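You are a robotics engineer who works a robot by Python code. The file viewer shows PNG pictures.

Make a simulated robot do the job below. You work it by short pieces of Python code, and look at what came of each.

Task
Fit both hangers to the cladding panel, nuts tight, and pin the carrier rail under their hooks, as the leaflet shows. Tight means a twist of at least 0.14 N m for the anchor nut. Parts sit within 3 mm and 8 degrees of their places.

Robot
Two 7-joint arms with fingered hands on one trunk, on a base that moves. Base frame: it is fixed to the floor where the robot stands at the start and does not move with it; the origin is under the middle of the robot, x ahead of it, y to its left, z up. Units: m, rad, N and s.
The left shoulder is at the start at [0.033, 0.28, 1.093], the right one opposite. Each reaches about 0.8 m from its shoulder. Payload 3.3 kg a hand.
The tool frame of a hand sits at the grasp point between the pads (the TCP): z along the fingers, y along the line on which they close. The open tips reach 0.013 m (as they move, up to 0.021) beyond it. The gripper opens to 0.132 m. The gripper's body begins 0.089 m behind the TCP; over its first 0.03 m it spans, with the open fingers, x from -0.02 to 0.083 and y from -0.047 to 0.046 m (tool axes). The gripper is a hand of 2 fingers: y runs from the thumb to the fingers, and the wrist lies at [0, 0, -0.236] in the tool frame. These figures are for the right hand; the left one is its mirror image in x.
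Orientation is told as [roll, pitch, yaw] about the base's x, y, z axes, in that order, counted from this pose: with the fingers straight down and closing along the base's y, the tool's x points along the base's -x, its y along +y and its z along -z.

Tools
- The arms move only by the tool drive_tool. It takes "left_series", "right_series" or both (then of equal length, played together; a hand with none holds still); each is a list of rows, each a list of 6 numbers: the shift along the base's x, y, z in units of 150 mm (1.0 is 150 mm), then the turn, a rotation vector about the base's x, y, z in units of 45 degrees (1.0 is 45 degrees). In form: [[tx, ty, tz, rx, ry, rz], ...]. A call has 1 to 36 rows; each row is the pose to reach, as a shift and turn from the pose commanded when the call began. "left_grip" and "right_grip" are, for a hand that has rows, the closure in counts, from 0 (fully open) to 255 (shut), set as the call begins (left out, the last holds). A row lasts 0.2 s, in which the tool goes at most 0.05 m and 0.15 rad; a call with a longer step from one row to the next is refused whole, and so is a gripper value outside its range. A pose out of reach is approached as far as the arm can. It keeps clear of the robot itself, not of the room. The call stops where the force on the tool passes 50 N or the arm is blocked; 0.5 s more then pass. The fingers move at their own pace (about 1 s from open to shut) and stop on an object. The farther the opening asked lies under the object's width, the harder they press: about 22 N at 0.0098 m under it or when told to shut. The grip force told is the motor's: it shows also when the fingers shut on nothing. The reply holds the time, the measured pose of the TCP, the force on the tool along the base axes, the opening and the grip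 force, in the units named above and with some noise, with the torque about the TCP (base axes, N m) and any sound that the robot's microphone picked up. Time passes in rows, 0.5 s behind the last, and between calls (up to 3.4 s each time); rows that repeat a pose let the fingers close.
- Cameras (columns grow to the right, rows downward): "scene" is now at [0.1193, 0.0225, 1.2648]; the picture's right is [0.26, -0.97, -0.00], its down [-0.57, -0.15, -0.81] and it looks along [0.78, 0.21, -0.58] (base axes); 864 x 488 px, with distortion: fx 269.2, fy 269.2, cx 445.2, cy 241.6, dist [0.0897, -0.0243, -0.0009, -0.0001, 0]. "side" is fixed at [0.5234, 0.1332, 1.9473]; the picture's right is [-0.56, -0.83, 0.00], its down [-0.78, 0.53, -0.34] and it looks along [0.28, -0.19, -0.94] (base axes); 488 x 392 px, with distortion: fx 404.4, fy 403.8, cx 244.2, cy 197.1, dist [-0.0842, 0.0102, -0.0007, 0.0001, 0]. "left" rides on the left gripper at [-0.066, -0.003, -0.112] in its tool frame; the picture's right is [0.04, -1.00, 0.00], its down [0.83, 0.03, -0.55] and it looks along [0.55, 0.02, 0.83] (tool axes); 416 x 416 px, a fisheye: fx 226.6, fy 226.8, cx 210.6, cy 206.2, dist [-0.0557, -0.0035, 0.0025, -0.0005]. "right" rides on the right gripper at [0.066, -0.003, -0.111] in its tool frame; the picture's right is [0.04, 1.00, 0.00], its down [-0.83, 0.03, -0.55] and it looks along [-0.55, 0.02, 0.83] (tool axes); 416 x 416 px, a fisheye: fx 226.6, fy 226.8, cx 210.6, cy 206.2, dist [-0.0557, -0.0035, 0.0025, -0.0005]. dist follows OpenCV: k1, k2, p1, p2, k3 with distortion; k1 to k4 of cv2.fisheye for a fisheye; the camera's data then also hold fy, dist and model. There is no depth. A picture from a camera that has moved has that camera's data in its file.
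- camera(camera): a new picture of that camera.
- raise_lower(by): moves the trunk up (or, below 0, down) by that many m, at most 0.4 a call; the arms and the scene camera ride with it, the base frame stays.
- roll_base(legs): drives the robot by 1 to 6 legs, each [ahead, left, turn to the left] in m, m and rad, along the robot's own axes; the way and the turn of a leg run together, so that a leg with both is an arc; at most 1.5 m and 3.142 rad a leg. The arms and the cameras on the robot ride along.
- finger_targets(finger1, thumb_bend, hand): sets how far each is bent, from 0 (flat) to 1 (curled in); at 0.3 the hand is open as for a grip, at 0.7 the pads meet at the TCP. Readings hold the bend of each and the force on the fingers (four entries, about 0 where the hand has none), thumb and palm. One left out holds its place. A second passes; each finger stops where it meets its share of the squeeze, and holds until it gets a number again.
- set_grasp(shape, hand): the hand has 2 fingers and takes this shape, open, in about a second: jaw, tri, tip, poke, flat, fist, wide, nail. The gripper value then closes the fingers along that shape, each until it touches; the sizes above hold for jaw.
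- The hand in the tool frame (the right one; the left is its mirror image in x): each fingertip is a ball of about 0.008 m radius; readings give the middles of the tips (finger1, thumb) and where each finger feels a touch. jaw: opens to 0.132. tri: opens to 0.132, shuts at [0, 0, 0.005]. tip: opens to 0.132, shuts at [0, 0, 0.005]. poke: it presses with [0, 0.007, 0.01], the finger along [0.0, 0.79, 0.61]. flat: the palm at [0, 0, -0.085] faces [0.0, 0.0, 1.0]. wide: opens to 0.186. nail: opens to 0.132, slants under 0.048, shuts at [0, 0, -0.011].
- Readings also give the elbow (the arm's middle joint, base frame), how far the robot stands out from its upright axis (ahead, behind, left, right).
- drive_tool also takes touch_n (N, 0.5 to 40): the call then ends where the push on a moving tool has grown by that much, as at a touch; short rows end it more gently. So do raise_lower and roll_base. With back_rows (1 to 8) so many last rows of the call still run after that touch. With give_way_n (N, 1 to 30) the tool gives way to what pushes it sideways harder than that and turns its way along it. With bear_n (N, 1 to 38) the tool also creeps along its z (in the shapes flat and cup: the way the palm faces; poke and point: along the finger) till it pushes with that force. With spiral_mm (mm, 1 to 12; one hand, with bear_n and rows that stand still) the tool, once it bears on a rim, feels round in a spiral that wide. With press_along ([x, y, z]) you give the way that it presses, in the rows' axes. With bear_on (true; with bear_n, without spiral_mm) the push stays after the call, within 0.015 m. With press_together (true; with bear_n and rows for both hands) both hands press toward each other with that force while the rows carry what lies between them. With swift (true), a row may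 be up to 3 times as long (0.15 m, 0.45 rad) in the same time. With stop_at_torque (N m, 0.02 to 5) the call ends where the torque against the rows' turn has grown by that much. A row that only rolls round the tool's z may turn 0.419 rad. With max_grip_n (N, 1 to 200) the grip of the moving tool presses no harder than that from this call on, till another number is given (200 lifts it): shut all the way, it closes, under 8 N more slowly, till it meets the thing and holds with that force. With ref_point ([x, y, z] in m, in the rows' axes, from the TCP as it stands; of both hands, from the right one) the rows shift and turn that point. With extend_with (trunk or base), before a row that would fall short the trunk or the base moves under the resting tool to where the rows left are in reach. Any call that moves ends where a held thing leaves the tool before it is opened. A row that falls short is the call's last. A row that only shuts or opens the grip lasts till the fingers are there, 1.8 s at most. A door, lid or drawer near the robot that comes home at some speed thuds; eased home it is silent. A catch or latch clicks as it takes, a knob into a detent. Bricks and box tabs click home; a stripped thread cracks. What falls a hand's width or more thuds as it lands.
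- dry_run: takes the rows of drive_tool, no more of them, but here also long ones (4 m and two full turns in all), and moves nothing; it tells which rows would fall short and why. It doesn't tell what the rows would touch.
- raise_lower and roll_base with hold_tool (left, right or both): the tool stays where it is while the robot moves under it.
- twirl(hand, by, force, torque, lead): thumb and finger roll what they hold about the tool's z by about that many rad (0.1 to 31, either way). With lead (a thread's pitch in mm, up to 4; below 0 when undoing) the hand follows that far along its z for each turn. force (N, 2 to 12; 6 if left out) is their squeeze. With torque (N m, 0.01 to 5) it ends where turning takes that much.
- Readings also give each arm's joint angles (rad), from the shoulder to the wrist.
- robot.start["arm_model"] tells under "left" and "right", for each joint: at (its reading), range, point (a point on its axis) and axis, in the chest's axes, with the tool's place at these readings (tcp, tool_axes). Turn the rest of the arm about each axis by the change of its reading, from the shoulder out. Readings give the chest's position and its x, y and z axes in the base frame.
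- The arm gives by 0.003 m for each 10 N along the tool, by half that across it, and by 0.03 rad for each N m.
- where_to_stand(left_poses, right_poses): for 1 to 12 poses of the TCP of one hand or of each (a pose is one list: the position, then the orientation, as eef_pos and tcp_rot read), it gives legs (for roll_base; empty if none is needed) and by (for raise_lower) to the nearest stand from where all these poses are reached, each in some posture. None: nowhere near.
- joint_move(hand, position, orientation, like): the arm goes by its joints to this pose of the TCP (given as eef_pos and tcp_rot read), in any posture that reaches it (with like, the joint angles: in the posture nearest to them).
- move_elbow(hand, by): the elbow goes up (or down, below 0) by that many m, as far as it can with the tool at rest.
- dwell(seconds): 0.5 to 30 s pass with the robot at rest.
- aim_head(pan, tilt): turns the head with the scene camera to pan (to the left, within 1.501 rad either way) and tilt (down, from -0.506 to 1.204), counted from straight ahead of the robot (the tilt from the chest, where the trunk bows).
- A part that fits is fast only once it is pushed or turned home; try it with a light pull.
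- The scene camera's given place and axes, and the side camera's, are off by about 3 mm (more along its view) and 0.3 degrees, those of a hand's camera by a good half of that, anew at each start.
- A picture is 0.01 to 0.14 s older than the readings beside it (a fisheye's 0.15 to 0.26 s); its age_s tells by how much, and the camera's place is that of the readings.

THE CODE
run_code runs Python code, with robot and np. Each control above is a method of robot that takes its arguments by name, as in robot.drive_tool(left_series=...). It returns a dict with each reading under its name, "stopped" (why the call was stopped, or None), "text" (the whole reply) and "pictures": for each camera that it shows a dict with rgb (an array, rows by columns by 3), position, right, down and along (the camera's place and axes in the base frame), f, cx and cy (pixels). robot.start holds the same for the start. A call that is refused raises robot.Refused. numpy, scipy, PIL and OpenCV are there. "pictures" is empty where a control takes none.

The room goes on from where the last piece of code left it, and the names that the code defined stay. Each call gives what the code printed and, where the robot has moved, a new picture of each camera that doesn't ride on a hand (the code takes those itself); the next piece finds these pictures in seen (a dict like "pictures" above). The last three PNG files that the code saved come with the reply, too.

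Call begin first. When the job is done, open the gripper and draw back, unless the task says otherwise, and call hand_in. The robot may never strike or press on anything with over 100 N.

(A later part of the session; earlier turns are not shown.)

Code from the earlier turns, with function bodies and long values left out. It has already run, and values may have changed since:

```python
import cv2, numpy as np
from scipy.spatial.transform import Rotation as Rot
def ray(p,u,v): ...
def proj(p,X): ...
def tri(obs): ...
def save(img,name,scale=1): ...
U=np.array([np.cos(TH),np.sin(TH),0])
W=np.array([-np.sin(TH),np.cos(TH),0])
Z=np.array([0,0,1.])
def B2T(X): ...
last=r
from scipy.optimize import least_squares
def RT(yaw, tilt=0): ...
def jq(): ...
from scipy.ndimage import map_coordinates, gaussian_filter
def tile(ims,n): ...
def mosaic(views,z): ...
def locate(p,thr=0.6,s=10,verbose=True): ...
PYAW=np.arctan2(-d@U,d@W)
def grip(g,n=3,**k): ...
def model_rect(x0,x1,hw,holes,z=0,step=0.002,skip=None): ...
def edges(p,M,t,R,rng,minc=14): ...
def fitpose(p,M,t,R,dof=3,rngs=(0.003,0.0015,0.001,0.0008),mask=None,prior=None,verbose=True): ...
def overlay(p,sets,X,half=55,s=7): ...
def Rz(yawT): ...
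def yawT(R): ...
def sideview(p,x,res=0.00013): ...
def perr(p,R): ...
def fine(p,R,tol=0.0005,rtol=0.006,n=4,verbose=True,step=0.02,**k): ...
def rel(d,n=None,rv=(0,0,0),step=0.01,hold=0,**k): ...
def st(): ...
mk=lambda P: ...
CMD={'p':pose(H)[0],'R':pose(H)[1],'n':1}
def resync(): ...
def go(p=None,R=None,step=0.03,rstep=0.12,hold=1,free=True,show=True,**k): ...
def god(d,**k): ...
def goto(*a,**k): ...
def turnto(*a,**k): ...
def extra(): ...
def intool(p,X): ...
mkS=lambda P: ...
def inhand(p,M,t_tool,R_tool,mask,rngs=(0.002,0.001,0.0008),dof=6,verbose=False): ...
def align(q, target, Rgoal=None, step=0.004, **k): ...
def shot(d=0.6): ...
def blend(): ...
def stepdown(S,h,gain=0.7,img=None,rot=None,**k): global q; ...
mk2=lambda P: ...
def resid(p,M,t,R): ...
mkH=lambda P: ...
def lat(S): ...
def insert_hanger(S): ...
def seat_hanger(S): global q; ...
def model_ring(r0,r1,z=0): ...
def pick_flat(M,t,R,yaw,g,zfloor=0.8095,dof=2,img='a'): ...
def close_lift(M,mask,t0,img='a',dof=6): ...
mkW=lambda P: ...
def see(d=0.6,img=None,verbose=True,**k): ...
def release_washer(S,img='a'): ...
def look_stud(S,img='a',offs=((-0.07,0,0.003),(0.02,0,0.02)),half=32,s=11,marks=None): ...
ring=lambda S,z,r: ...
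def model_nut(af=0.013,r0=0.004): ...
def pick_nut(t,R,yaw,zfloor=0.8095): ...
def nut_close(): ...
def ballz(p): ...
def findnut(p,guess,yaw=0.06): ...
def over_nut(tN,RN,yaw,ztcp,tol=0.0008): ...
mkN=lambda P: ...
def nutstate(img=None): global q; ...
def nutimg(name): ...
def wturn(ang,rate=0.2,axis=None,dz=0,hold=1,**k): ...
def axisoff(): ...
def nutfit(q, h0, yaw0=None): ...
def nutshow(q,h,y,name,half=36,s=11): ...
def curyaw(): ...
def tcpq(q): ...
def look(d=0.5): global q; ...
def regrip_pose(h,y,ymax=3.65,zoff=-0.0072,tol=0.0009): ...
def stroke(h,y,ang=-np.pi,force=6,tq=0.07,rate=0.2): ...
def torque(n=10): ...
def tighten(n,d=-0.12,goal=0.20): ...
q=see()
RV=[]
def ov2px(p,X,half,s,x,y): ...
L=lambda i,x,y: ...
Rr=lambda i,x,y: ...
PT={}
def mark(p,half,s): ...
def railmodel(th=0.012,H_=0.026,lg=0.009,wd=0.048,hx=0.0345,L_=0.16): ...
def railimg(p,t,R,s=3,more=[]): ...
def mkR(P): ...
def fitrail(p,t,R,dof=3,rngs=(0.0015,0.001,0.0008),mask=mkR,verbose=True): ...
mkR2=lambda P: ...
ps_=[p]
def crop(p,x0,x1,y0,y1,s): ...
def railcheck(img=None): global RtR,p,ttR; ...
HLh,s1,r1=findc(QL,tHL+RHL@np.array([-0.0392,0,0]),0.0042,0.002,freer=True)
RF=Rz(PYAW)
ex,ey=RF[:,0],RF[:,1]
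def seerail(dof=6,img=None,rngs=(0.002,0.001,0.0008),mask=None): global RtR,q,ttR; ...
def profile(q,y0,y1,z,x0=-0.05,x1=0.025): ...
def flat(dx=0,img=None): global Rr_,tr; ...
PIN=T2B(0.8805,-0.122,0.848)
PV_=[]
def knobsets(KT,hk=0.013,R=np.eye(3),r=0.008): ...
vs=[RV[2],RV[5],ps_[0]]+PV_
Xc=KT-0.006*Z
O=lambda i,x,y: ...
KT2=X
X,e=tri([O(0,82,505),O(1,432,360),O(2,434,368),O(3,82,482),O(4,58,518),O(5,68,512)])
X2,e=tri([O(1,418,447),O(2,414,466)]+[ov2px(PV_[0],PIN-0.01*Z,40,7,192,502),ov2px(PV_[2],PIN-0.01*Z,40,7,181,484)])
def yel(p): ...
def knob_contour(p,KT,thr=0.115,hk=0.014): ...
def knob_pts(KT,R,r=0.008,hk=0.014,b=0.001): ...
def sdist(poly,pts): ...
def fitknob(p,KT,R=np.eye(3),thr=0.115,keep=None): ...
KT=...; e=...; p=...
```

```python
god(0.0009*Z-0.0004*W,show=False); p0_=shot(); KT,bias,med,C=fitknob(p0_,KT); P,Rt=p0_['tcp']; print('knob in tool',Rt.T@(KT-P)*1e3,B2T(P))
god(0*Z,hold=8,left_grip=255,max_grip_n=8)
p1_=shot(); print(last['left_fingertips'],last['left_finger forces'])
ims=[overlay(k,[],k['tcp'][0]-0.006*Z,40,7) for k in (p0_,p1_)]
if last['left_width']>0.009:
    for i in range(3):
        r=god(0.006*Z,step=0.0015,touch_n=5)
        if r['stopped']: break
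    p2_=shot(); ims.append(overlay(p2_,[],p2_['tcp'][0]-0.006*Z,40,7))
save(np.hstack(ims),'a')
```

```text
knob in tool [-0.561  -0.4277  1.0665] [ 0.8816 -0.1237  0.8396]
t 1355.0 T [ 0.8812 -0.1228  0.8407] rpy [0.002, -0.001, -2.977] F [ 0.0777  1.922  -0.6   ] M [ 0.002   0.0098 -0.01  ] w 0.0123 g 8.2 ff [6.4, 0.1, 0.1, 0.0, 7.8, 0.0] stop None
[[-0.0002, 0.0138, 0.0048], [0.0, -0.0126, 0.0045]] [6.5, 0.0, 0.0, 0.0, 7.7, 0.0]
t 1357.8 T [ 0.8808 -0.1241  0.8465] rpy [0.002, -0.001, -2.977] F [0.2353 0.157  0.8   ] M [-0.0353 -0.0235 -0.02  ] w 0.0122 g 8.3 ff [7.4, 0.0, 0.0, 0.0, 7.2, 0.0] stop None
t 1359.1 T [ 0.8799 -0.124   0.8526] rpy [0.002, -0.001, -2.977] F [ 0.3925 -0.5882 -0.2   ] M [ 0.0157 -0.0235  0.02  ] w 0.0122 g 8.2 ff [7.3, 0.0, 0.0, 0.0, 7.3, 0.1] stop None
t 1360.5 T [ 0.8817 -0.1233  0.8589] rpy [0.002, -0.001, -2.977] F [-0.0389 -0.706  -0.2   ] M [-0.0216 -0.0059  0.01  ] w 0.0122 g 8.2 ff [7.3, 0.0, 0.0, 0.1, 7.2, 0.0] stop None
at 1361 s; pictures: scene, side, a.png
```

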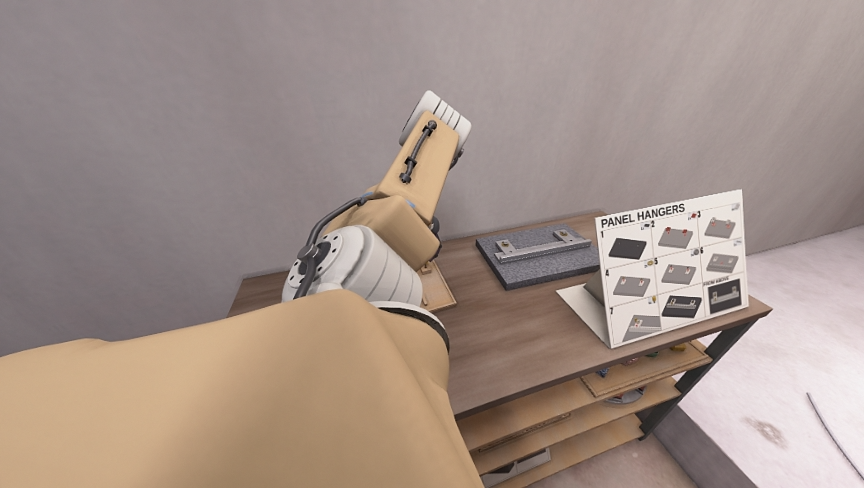

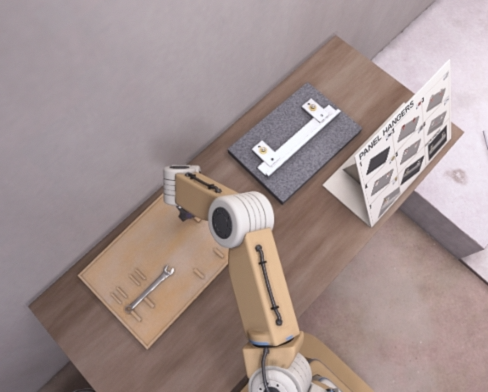

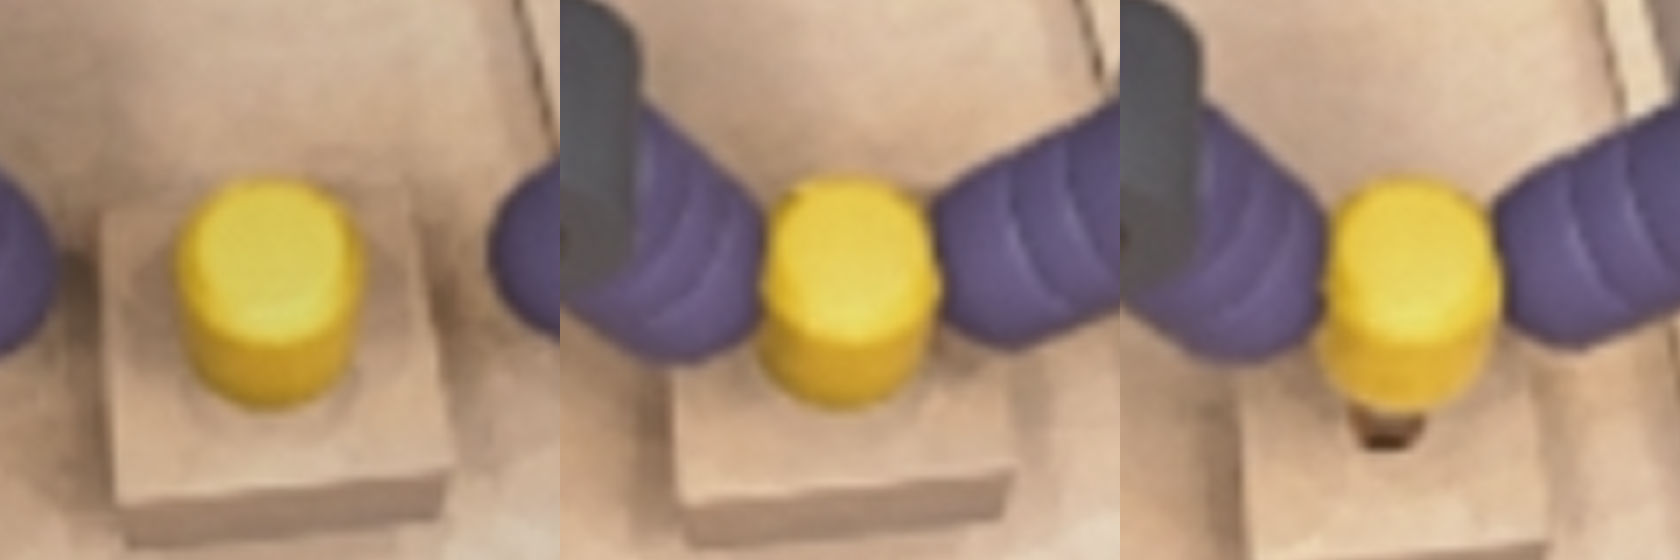

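```python
god(0.042*Z-0.03*U,step=0.007)
goto(0.165,-0.21,-np.pi/2); st(); jq()
go(np.r_[HLh[:2],0.89],R=RT(np.pi+PYAW),step=0.008)
look(); P,Rt=q['tcp']
kt=np.array([-0.0006,0.0003,0.0011])
ctr=proj(q,P+Rt@kt+0*Z)[0]
keep=lambda C: np.abs(C[:,0]-ctr[0])<11
K,bias,med,C=fitknob(q,P+Rt@kt,thr=0.13,keep=keep); print(Rt.T@(K-P)*1e3,bias,med,RF.T@(K-HLh)*1e3)
save(overlay(q,knobsets(K,0.013)+[(ring(HLh,HLh[2],0.0042),(0,255,0))],K-0.015*Z,55,9),'a')
```

```text
t 1363.1 T [ 0.8494 -0.1232  0.9024] rpy [0.002, 0.0, -2.977] F [ 0.608  -0.0194 -1.1   ] M [ 0.0196 -0.0039 -0.02  ] w 0.0122 g 7.6 ff [7.2, 0.0, 0.1, 0.0, 7.3, 0.1] stop None
base T [ 0.1649 -0.2093] -1.5550000000000002 None
t 1366.0 T [ 0.8535 -0.3922  0.9012] rpy [0.002, -0.001, -2.976] F [-0.0785  0.1176  0.    ] M [ 0.0275 -0.0157  0.    ] w 0.0122 g 8.6 ff [7.2, 0.0, 0.1, 0.0, 7.2, 0.0] stop None
q [2.25, 0.717, 1.908, 1.492, 0.801, 0.529, 2.332] elbowT [ 0.6606 -0.3965  1.3074] chestz 1.1915
t 1367.2 T [ 0.8447 -0.3994  0.8895] rpy [0.002, -0.001, -2.976] F [ 0.0981 -0.0196 -1.    ] M [0.0451 0.0216 0.02  ] w 0.0122 g 7.7 ff [7.2, 0.0, 0.0, 0.0, 7.2, 0.0] stop None
[-0.8841  1.5975  1.1008] -0.053280096533151654 0.5882656990960782 [-0.0078 -3.3858 43.151 ]
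at 1368 s; pictures: scene, side, a.png
```

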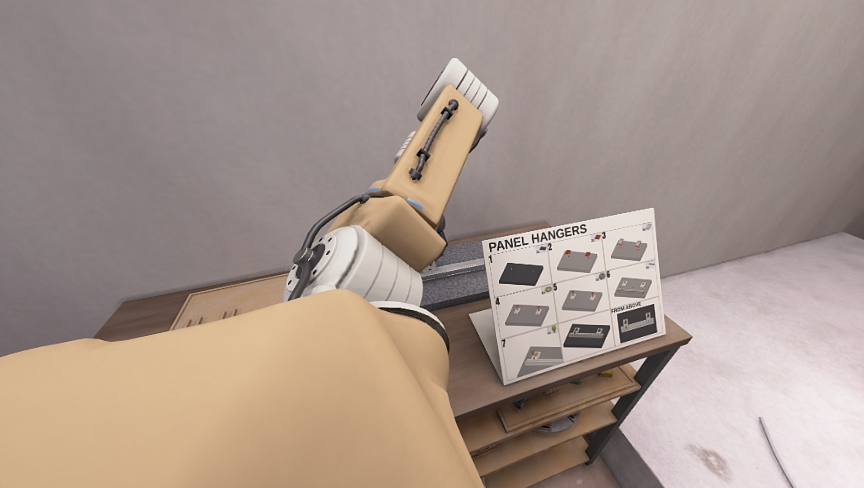

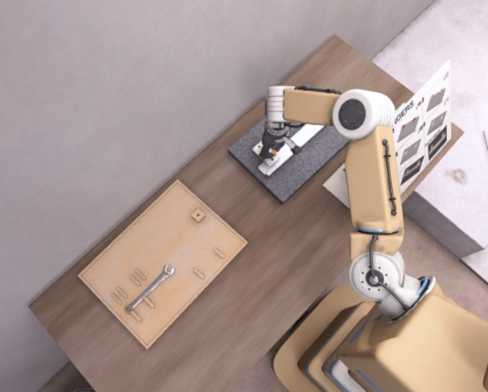

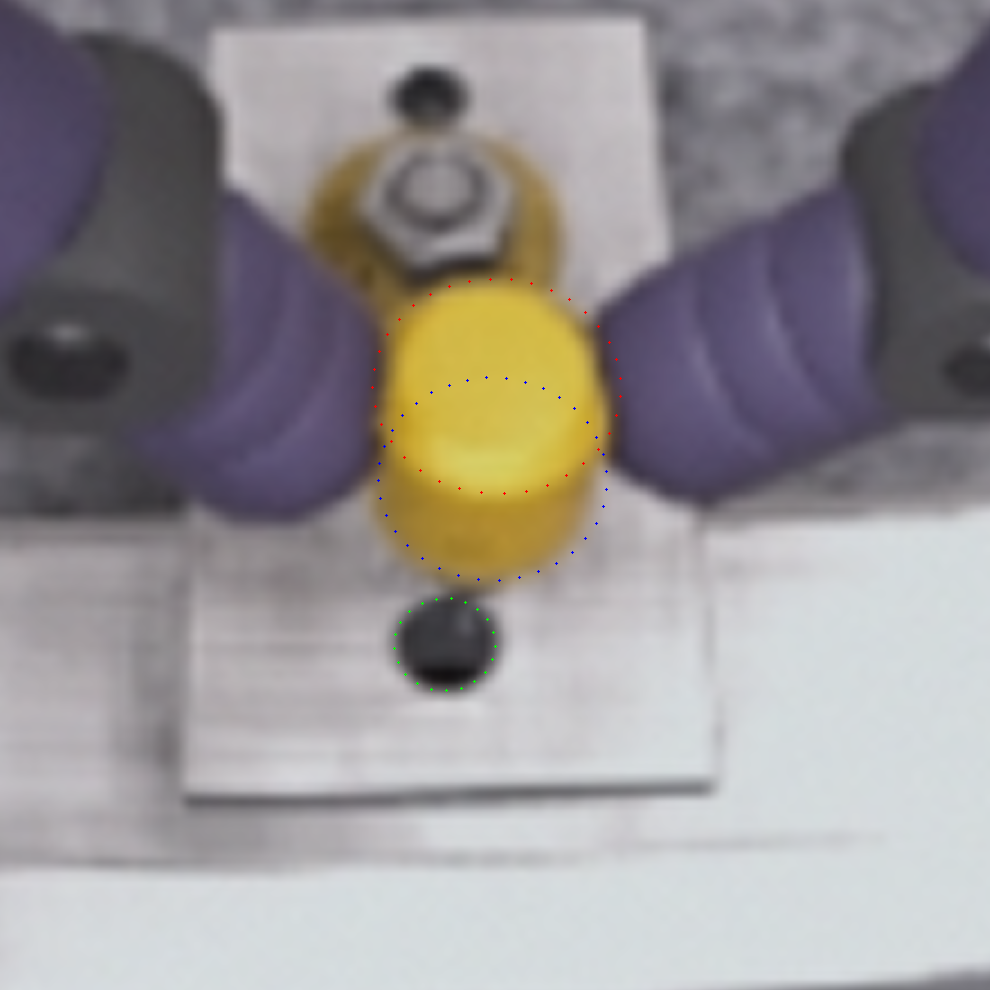

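```python
go(np.r_[(HLh-0.07*ey-0.022*ex)[:2],0.892],step=0.015,show=False)
pa=[shot(0.5) for i in range(3)]
avg=dict(pa[0]); avg['rgb']=np.mean([k['rgb'].astype(float) for k in pa],0).astype(np.uint8)
P,Rt=avg['tcp']
go(np.r_[(HLh-0.07*ey-0.065*ex)[:2],0.892],step=0.015,show=False)
pb=[shot(0.5) for i in range(3)]
avg2=dict(pb[0]); avg2['rgb']=np.mean([k['rgb'].astype(float) for k in pb],0).astype(np.uint8)
save(np.hstack([overlay(k,[],k['tcp'][0]-0.010*Z,30,14) for k in (avg,avg2)]),'a')
for k in (avg,avg2): print(proj(k,k['tcp'][0]-0.010*Z))
```

```text
[[208.7301 186.2817]]
[[208.7215 186.277 ]]
at 1373 s; pictures: scene, side, a.png
```

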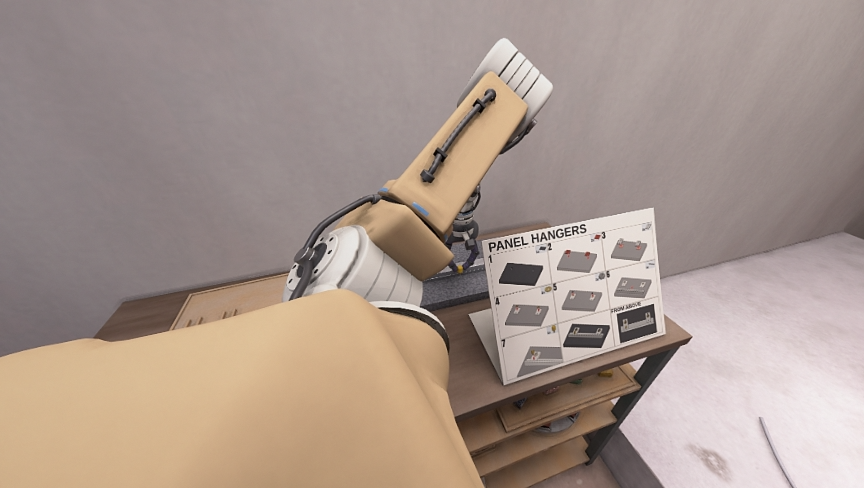

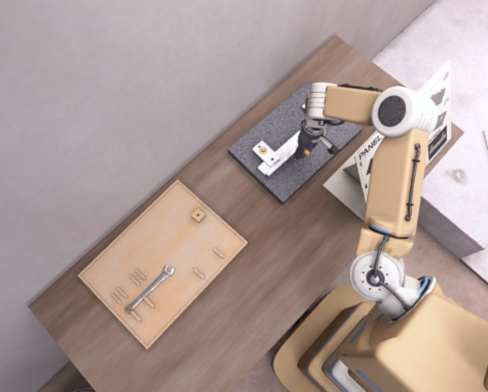

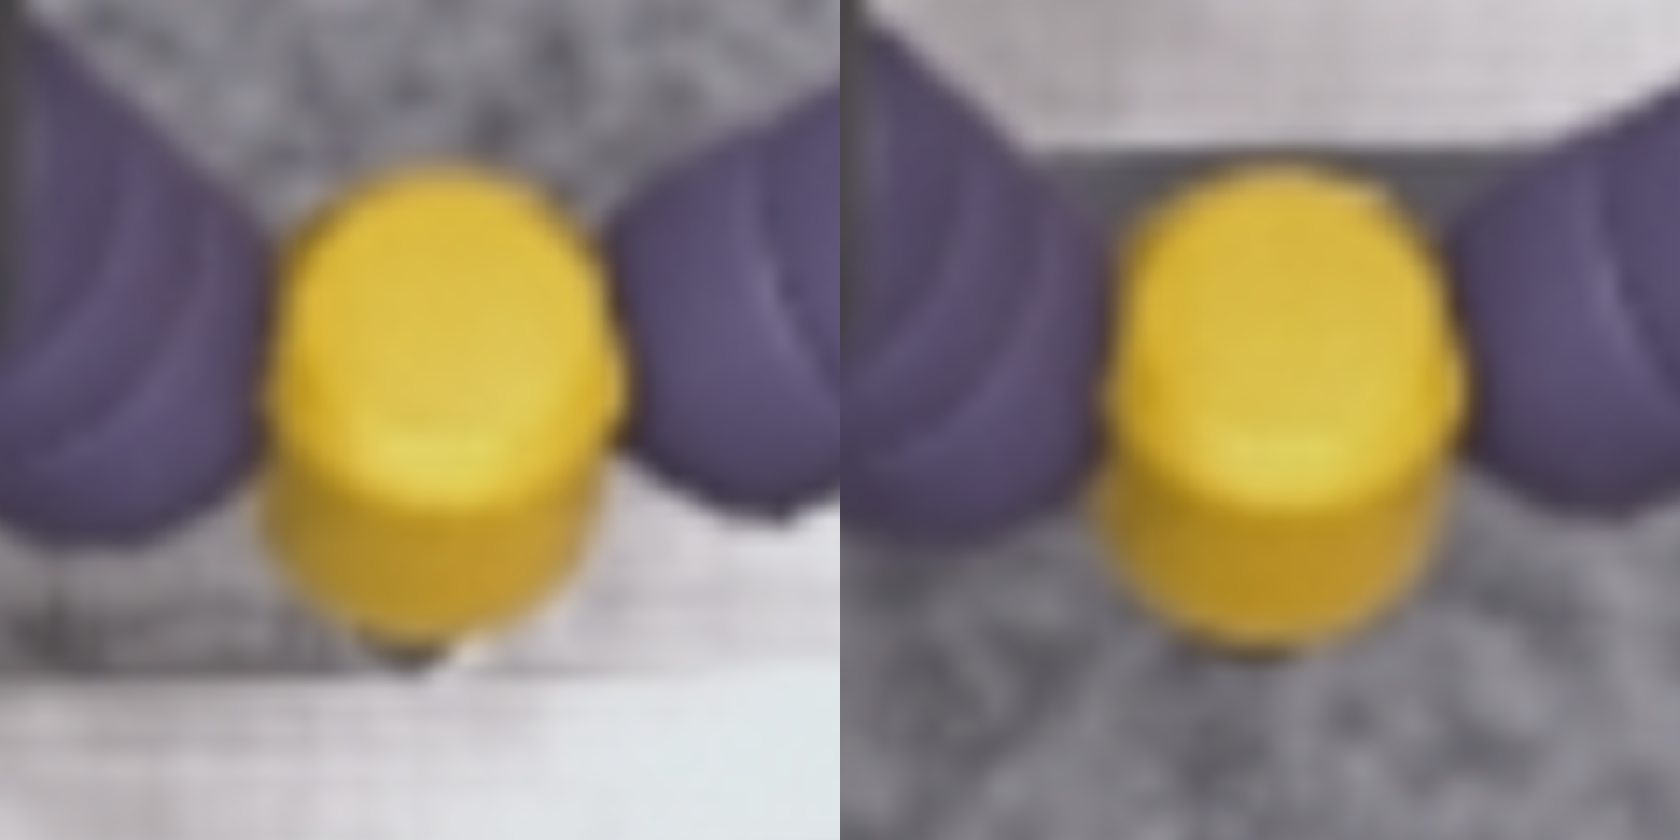

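```python
k=avg; P,Rt=k['tcp']; Xc=P-0.010*Z
def intool(k,x,y,z):
    P,Rt=k['tcp']; o=ov2px(k,P-0.010*Z,30,14,x,y); d=Rt.T@ray(*o); c=Rt.T@(np.array(k['position'])-P); return c+d*(z-c[2])/d[2]
print('top centre',intool(k,447,338,0.0011)*1e3)
print('top far',intool(k,445,165,0.0015)*1e3,'top near',intool(k,445,508,0.002)*1e3)
for z in (0.012,0.013,0.014): print(z,'bottom near',intool(k,425,650,z)*1e3,'l',intool(k,255,505,z)*1e3,'r',intool(k,606,490,z)*1e3)
for z in (0.024,0.026,0.028): print(z,'tip near',intool(k,405,677,z)*1e3)
# same measurements on the upright pin in its block
k=p0_; save(np.hstack([overlay(kk,[],kk['tcp'][0]-0.010*Z,30,14) for kk in (p0_,p2_)]),'a')
```

```text
top centre [-1.2666  1.4272  1.1   ]
top far [7.526  1.7744 1.5   ] top near [-8.6871  1.011   2.    ]
0.012 bottom near [-10.447    0.2681  12.    ] l [-3.1649 -6.897  12.    ] r [-3.0063  8.5985 12.    ]
0.013 bottom near [-9.9941  0.3022 13.    ] l [-2.6535 -6.9204 13.    ] r [-2.4936  8.6996 13.    ]
0.014 bottom near [-9.5412  0.3363 14.    ] l [-2.1421 -6.9438 14.    ] r [-1.9809  8.8006 14.    ]
0.024 tip near [-6.3755 -0.3204 24.    ]
0.026 tip near [-5.4897 -0.2668 26.    ]
0.028 tip near [-4.6038 -0.2131 28.    ]
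at 1373 s; pictures: a.png
```

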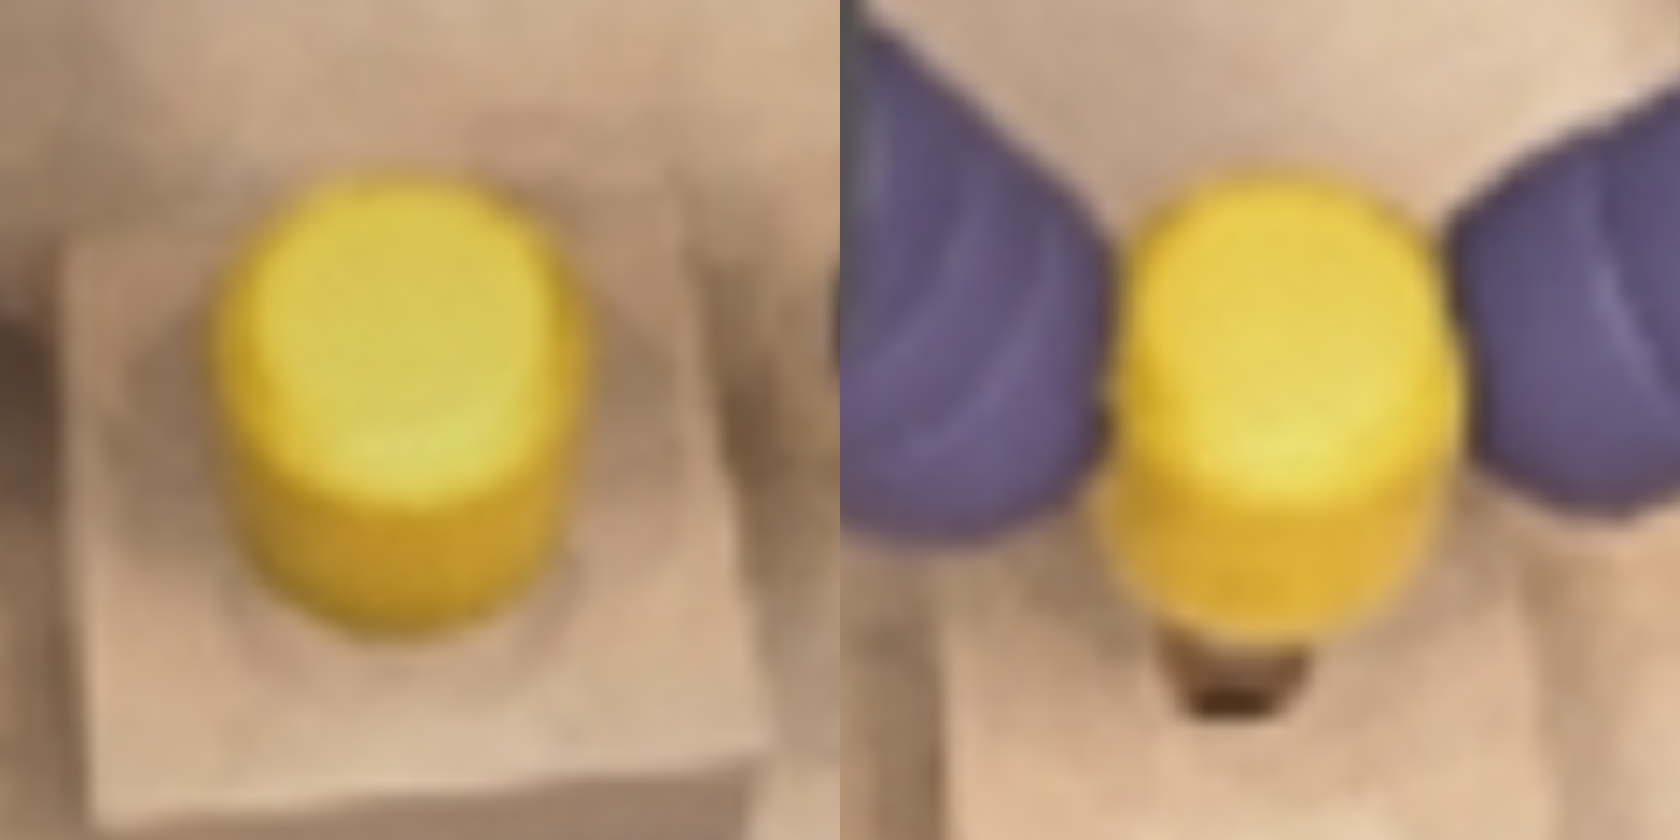

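```python
RPIN=RT(np.pi+PYAW)@Rot.from_rotvec([-0.055,0,0]).as_matrix()
tipT=np.array([-0.0007,0.0001,0.026]); topT=np.array([-0.0007,0.00145,0.0011])
AIM=HLh+0.0002*ex-0.0002*ey
def pinstate(img=None):
    look(); P,Rt=q['tcp']; q['tip']=P+Rt@tipT; q['top']=P+Rt@topT
    print('tip',np.round(RF.T@(q['tip']-AIM)*1e3,1),'top',np.round(RF.T@(q['top']-AIM)*1e3,1),'F',np.round(B2T(last['left_wrist_force']),1),'ff',last['left_finger forces'][0],last['left_finger forces'][4],'w',last['left_width'])
    if img: save(overlay(q,[(ring(HLh,HLh[2],0.0042),(0,255,0))]+knobsets(q['top'],0.013),q['top']-0.012*Z,40,11),img)
def pinstep(h,gain=0.7,**k):
    e=AIM+h*Z-q['tip']; er=Rot.from_matrix(RPIN@q['tcp'][1].T).as_rotvec()
    r=god(np.r_[e[:2]*gain,e[2]],R=Rot.from_rotvec(0.6*er).as_matrix()@CMD['R'],step=0.0015,show=False,**k)
    if r['stopped']: print(r['stopped'])
    pinstate(); return r
go(np.r_[AIM[:2],0.892],step=0.015,show=False)
go(AIM+0.014*Z-RPIN@tipT,R=RPIN,step=0.004,show=False); pinstate()
pinstep(0.006,1.0)
for i in range(5):
    pinstep(0.003,0.7)
    if np.linalg.norm((q['tip']-AIM)[:2])<0.00045: break
pinstate('a')
```

```text
tip [ 0.1 -1.3 15.1] top [ 0.2 -1.3 40. ] F [ 0.9  0.5 -0.1] ff 6.8 6.9 w 0.0116
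tip [-0.9  0.1  5.2] top [-0.9  0.  30.1] F [0.3 0.  0. ] ff 6.8 6.9 w 0.0116
tip [0.  0.7 3.2] top [ 0.1  0.7 28.1] F [ 0.2 -0.5  0.6] ff 6.7 6.9 w 0.0116
tip [ 0.5 -0.1  2.4] top [ 0.3 -0.1 27.3] F [-0.4  0.3  0.1] ff 6.9 6.9 w 0.0116
tip [ 0.6 -0.6  2.5] top [ 0.5 -0.6 27.5] F [ 0.3 -0.7 -0.3] ff 6.8 7.0 w 0.0116
tip [ 1.  -0.4  3.7] top [ 0.9 -0.4 28.6] F [-0.5  0.2 -0.1] ff 6.7 6.9 w 0.0116
tip [-0.4 -0.3  3. ] top [-0.5 -0.2 28. ] F [-0.6  0.5  1.4] ff 6.8 6.9 w 0.0116
tip [ 0.  -0.   3.1] top [-0.1  0.  28.1] F [-1.  -0.2 -0.1] ff 6.8 6.9 w 0.0116
at 1385 s; pictures: scene, side, a.png
```

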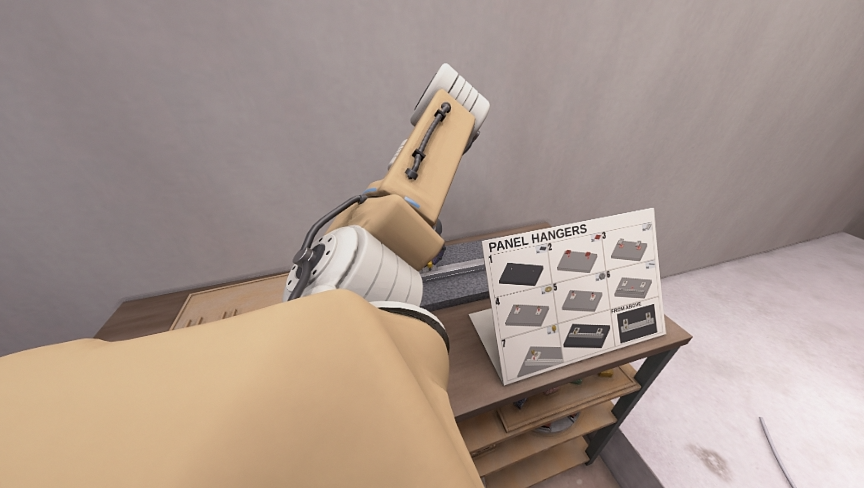

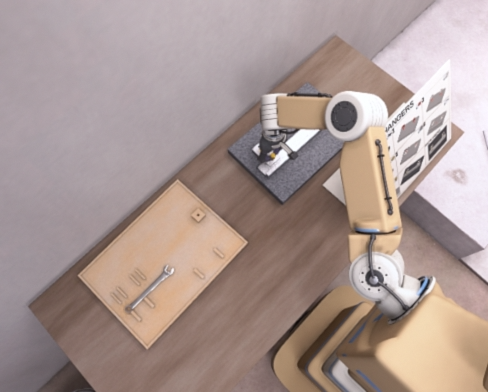

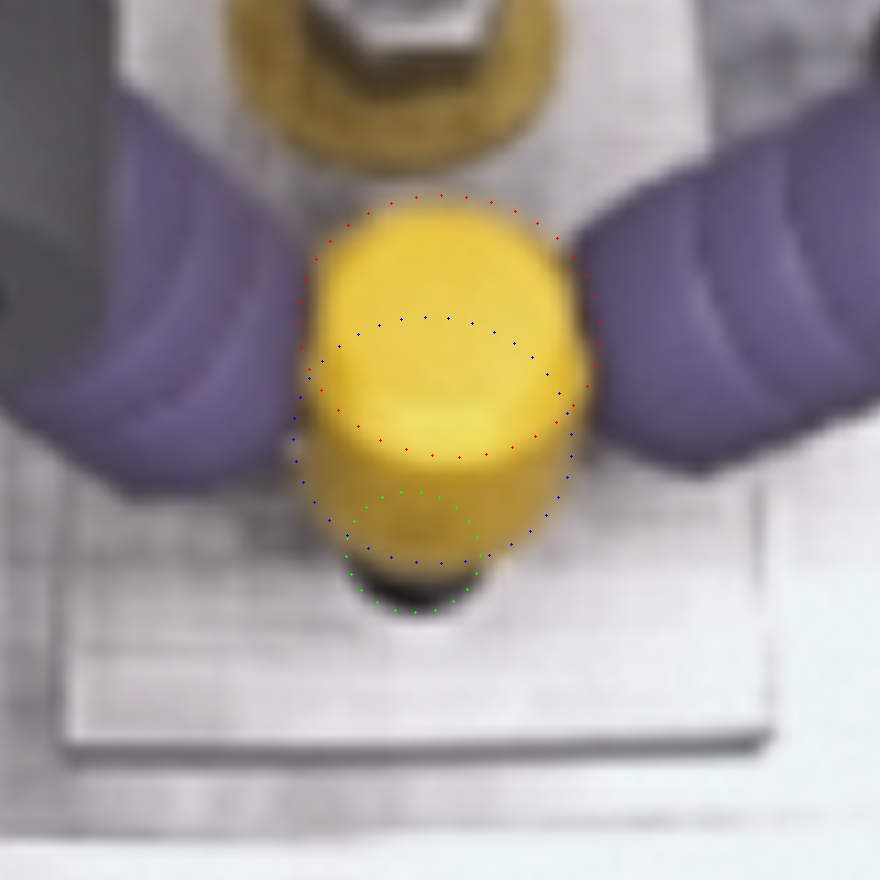

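```python
tipT[0]=-0.0011; topT[0]=-0.0011; pinstate()
for h in (0.0005,-0.002,-0.0045,-0.007,-0.0095):
    r=pinstep(h,0.5,touch_n=2.5)
    F=B2T(last['left_wrist_force'])
    if r['stopped'] or F[2]>2: break
pinstate('a')
```

```text
tip [-0.4 -0.   3.2] top [-0.5  0.  28.1] F [ 0.5  0.5 -0.2] ff 6.8 6.8 w 0.0116
tip [-1.1  0.9 -0. ] top [-0.9  0.9 24.9] F [-0.4 -0.   0. ] ff 6.7 6.9 w 0.0116
tip [-0.3  0.4 -1.2] top [-0.3  0.4 23.8] F [-0.5 -0.7 -0.6] ff 6.9 6.9 w 0.0116
tip [ 0.1 -0.3 -4.1] top [ 0.1 -0.3 20.8] F [ 0.1 -0.3 -0.2] ff 6.8 6.9 w 0.0116
tip [-0.8  0.  -7.3] top [-0.8  0.  17.6] F [-0.2  0.   0.2] ff 6.8 6.8 w 0.0116
tip [ -0.2  -0.5 -10.1] top [-0.2 -0.5 14.8] F [-0.  -0.2 -0.5] ff 6.9 7.0 w 0.0116
tip [ -0.2  -0.5 -10.1] top [-0.2 -0.5 14.8] F [0.8 0.9 0.2] ff 6.7 7.0 w 0.0116
at 1393 s; pictures: scene, side, a.png
```

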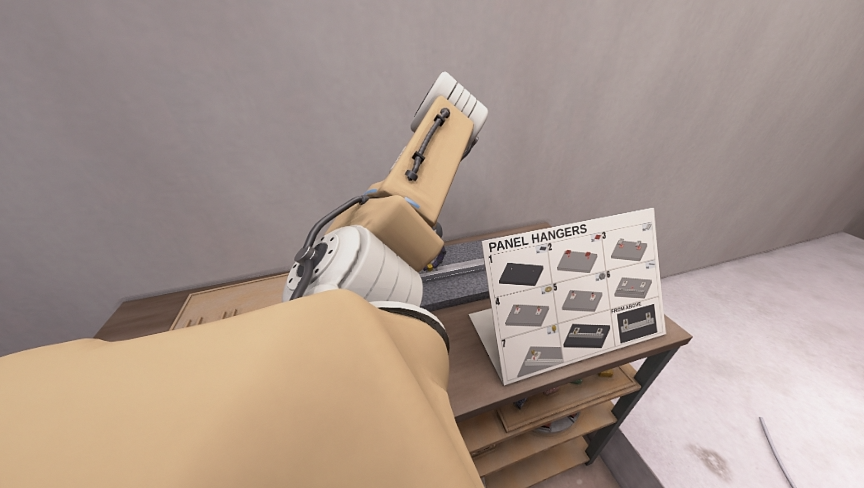

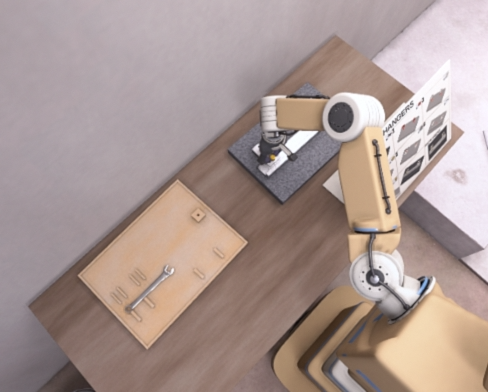

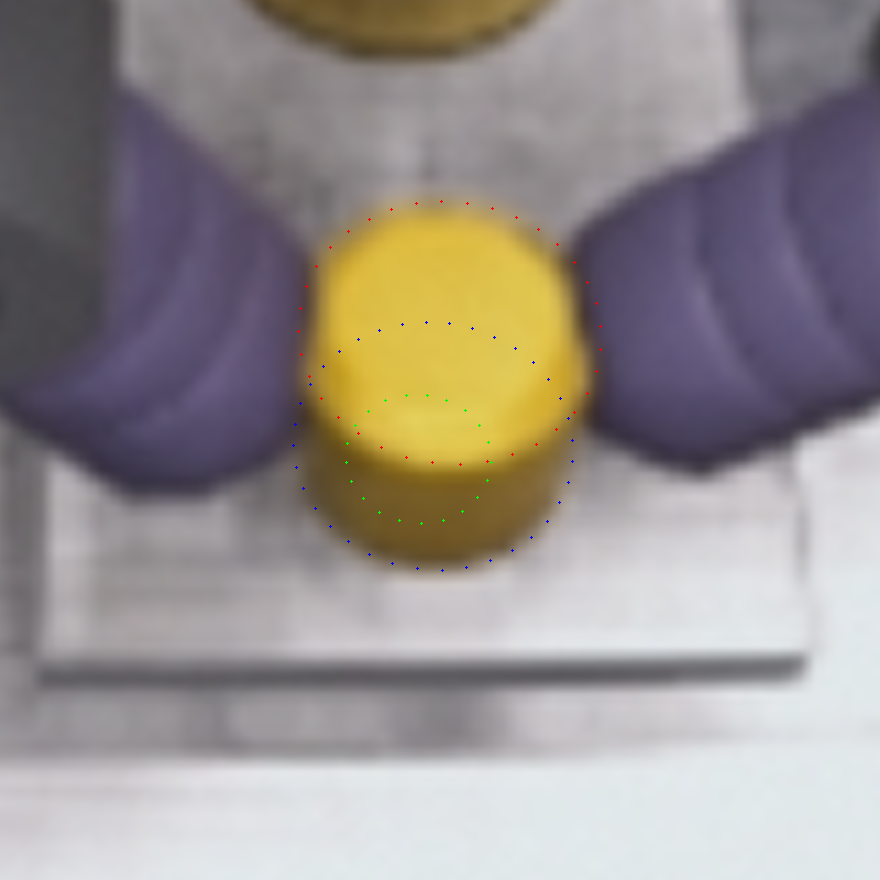

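```python
for h in (-0.0112,-0.0122,-0.0132,-0.014,-0.0148):
    r=pinstep(h,0.4,touch_n=2.5); extra()
    F=B2T(last['left_wrist_force'])
    if r['stopped'] or F[2]>2: break
pinstate('a'); print(last['text'])
```

```text
stopped in row 2 (left hand): the force on the tool changed by as much as was asked; the commanded pose now lies on the row's line, as far along as the tool got
tip [  0.1  -0.4 -10.7] top [ 0.2 -0.3 14.2] F [-0.1 -0.5  2. ] ff 7.3 7.7 w 0.0116
tip [  0.1  -0.4 -10.7] top [ 0.2 -0.3 14.2] F [-0.3  0.6  1.6] ff 7.3 7.6 w 0.0116
clock: 1395.3
left_eef_pos: [0.9066, -0.2237, 0.8608]
left_tcp_rot: [0.063, -0.005, -2.974]
left_wrist_force: [-0.4, 0.5, 1.6]
left_mean force: [0.05, -0.25, 2.2]
left_ft_torque: [0.02, 0.01, 0.02]
left_width: 0.0116
left_grasp_force: 8.1
left_shape: jaw
left_bend: [0.66, 0.67]
left_finger forces: [7.3, 0.0, 0.0, 0.0, 7.6, 0.0]
left_fingertips: [[-0.0002, 0.0138, 0.0048], [0.0, -0.0126, 0.0045]]
left_touch: [[-0.0003, 0.0095, 0.0055], [-0.0001, -0.0073, 0.0057]]
left_joint angles: [2.187, 0.784, 2.004, 1.513, 0.768, 0.41, 2.293]
left_elbow: [0.7331, -0.2547, 1.2875]
right_eef_pos: [0.0752, -0.5804, 1.1418]
right_tcp_rot: [0.009, 0.004, -1.353]
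right_wrist_force: [1.3, 0.2, -0.4]
right_mean force: [-0.09, -0.46, 0.14]
right_ft_torque: [0.0, 0.0, -0.02]
right_width: 0.1322
right_grasp_force: 0.0
right_shape: jaw
right_bend: [0.29, 0.29]
right_finger forces: [0.0, 0.0, 0.0, 0.0, 0.0, 0.0]
right_fingertips: [[-0.0002, 0.0752, 0.0044], [-0.0003, -0.0746, 0.0051]]
right_joint angles: [2.557, 0.319, -2.066, 1.607, -1.442, 0.895, 1.103]
right_elbow: [-0.0967, -0.4408, 1.4164]
trunk travel left (down, up): [-0.472, 0.289]
robot x, y, heading: [0.2026, -0.1727, -1.358]
stands out: [0.422, 0.306, 0.73, 0.416]
chest position: [0.2059, -0.1813, 1.1902]
chest axes: [[0.2059, -0.9781, -0.0295], [0.9785, 0.206, -0.0016], [0.0076, -0.0285, 0.9996]]
head pan, tilt: [1.248, 0.6]
at 1395 s; pictures: scene, side, a.png
```

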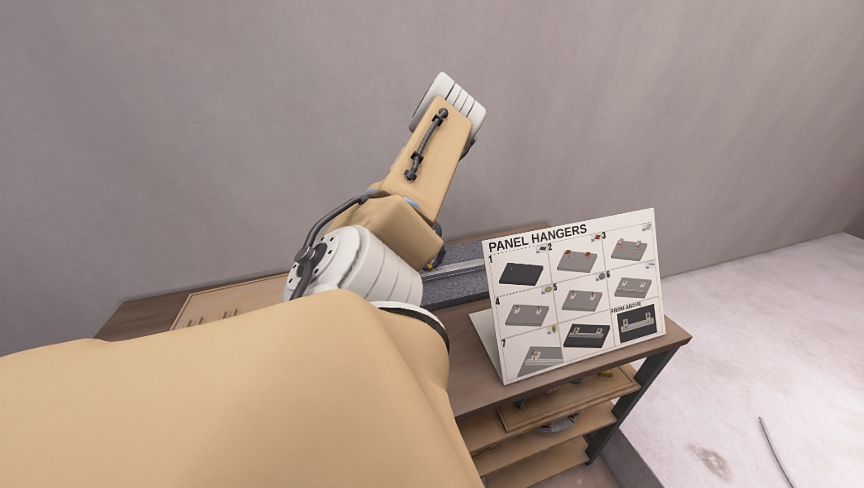

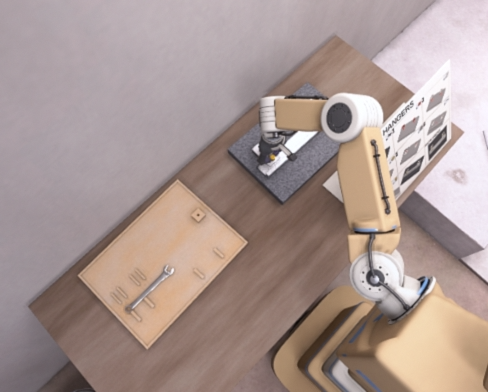

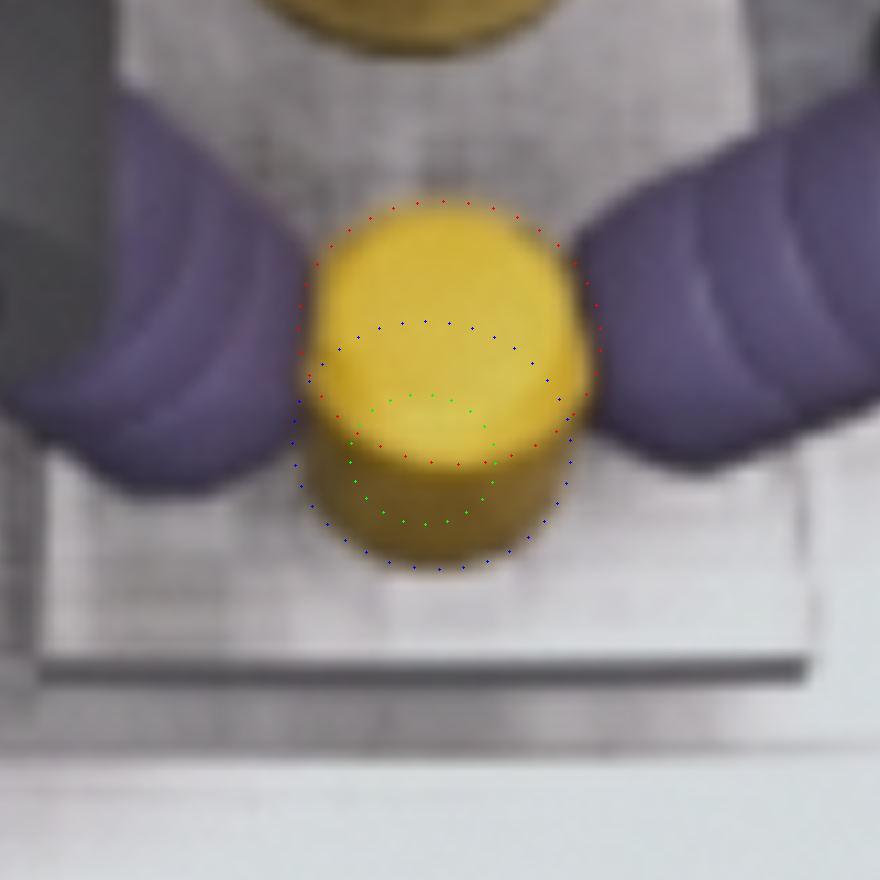

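```python
god(0.0005*Z,hold=4,left_grip=195)
god(0.025*Z,step=0.005,show=False)
views=[]
go(np.r_[(HLh+0.03*ex)[:2],0.885],R=RT(np.pi+PYAW),step=0.01,show=False); look(); views.append(q)
go(np.r_[(HLh-0.07*ex)[:2],0.885],step=0.015,show=False)
go(np.r_[(HLh-0.07*ex)[:2],0.855],step=0.008,show=False,touch_n=3); look(); views.append(q)
go(np.r_[(HLh-0.10*ex)[:2],0.852],step=0.008,show=False,touch_n=3); look(); views.append(q); st()
KT=AIM+0.014*Z
save(np.hstack([overlay(k,knobsets(KT,0.014),KT-0.007*Z,26,11) for k in views]),'a')
save(np.hstack([overlay(k,[],KT-0.007*Z,26,11) for k in views]),'b')
```

```text
t 1397.0 T [ 0.8448 -0.3967  0.8613] rpy [0.063, -0.005, -2.974] F [ 0.0196  0.0981 -0.2   ] M [ 0.0059 -0.0216  0.    ] w 0.031 g 0.1 ff [0.0, 0.0, 0.1, 0.0, 0.0, 0.1] stop None
t 1406.5 T [ 0.7479 -0.3948  0.8529] rpy [-0.005, 0.001, -2.972] F [ 0.8628  0.2357 -0.9   ] M [ 0.0196 -0.0039 -0.02  ] w 0.031 g 0.0 ff [0.0, 0.0, 0.1, 0.0, 0.1, 0.0] stop None
at 1407 s; pictures: scene, side, a.png, b.png
```

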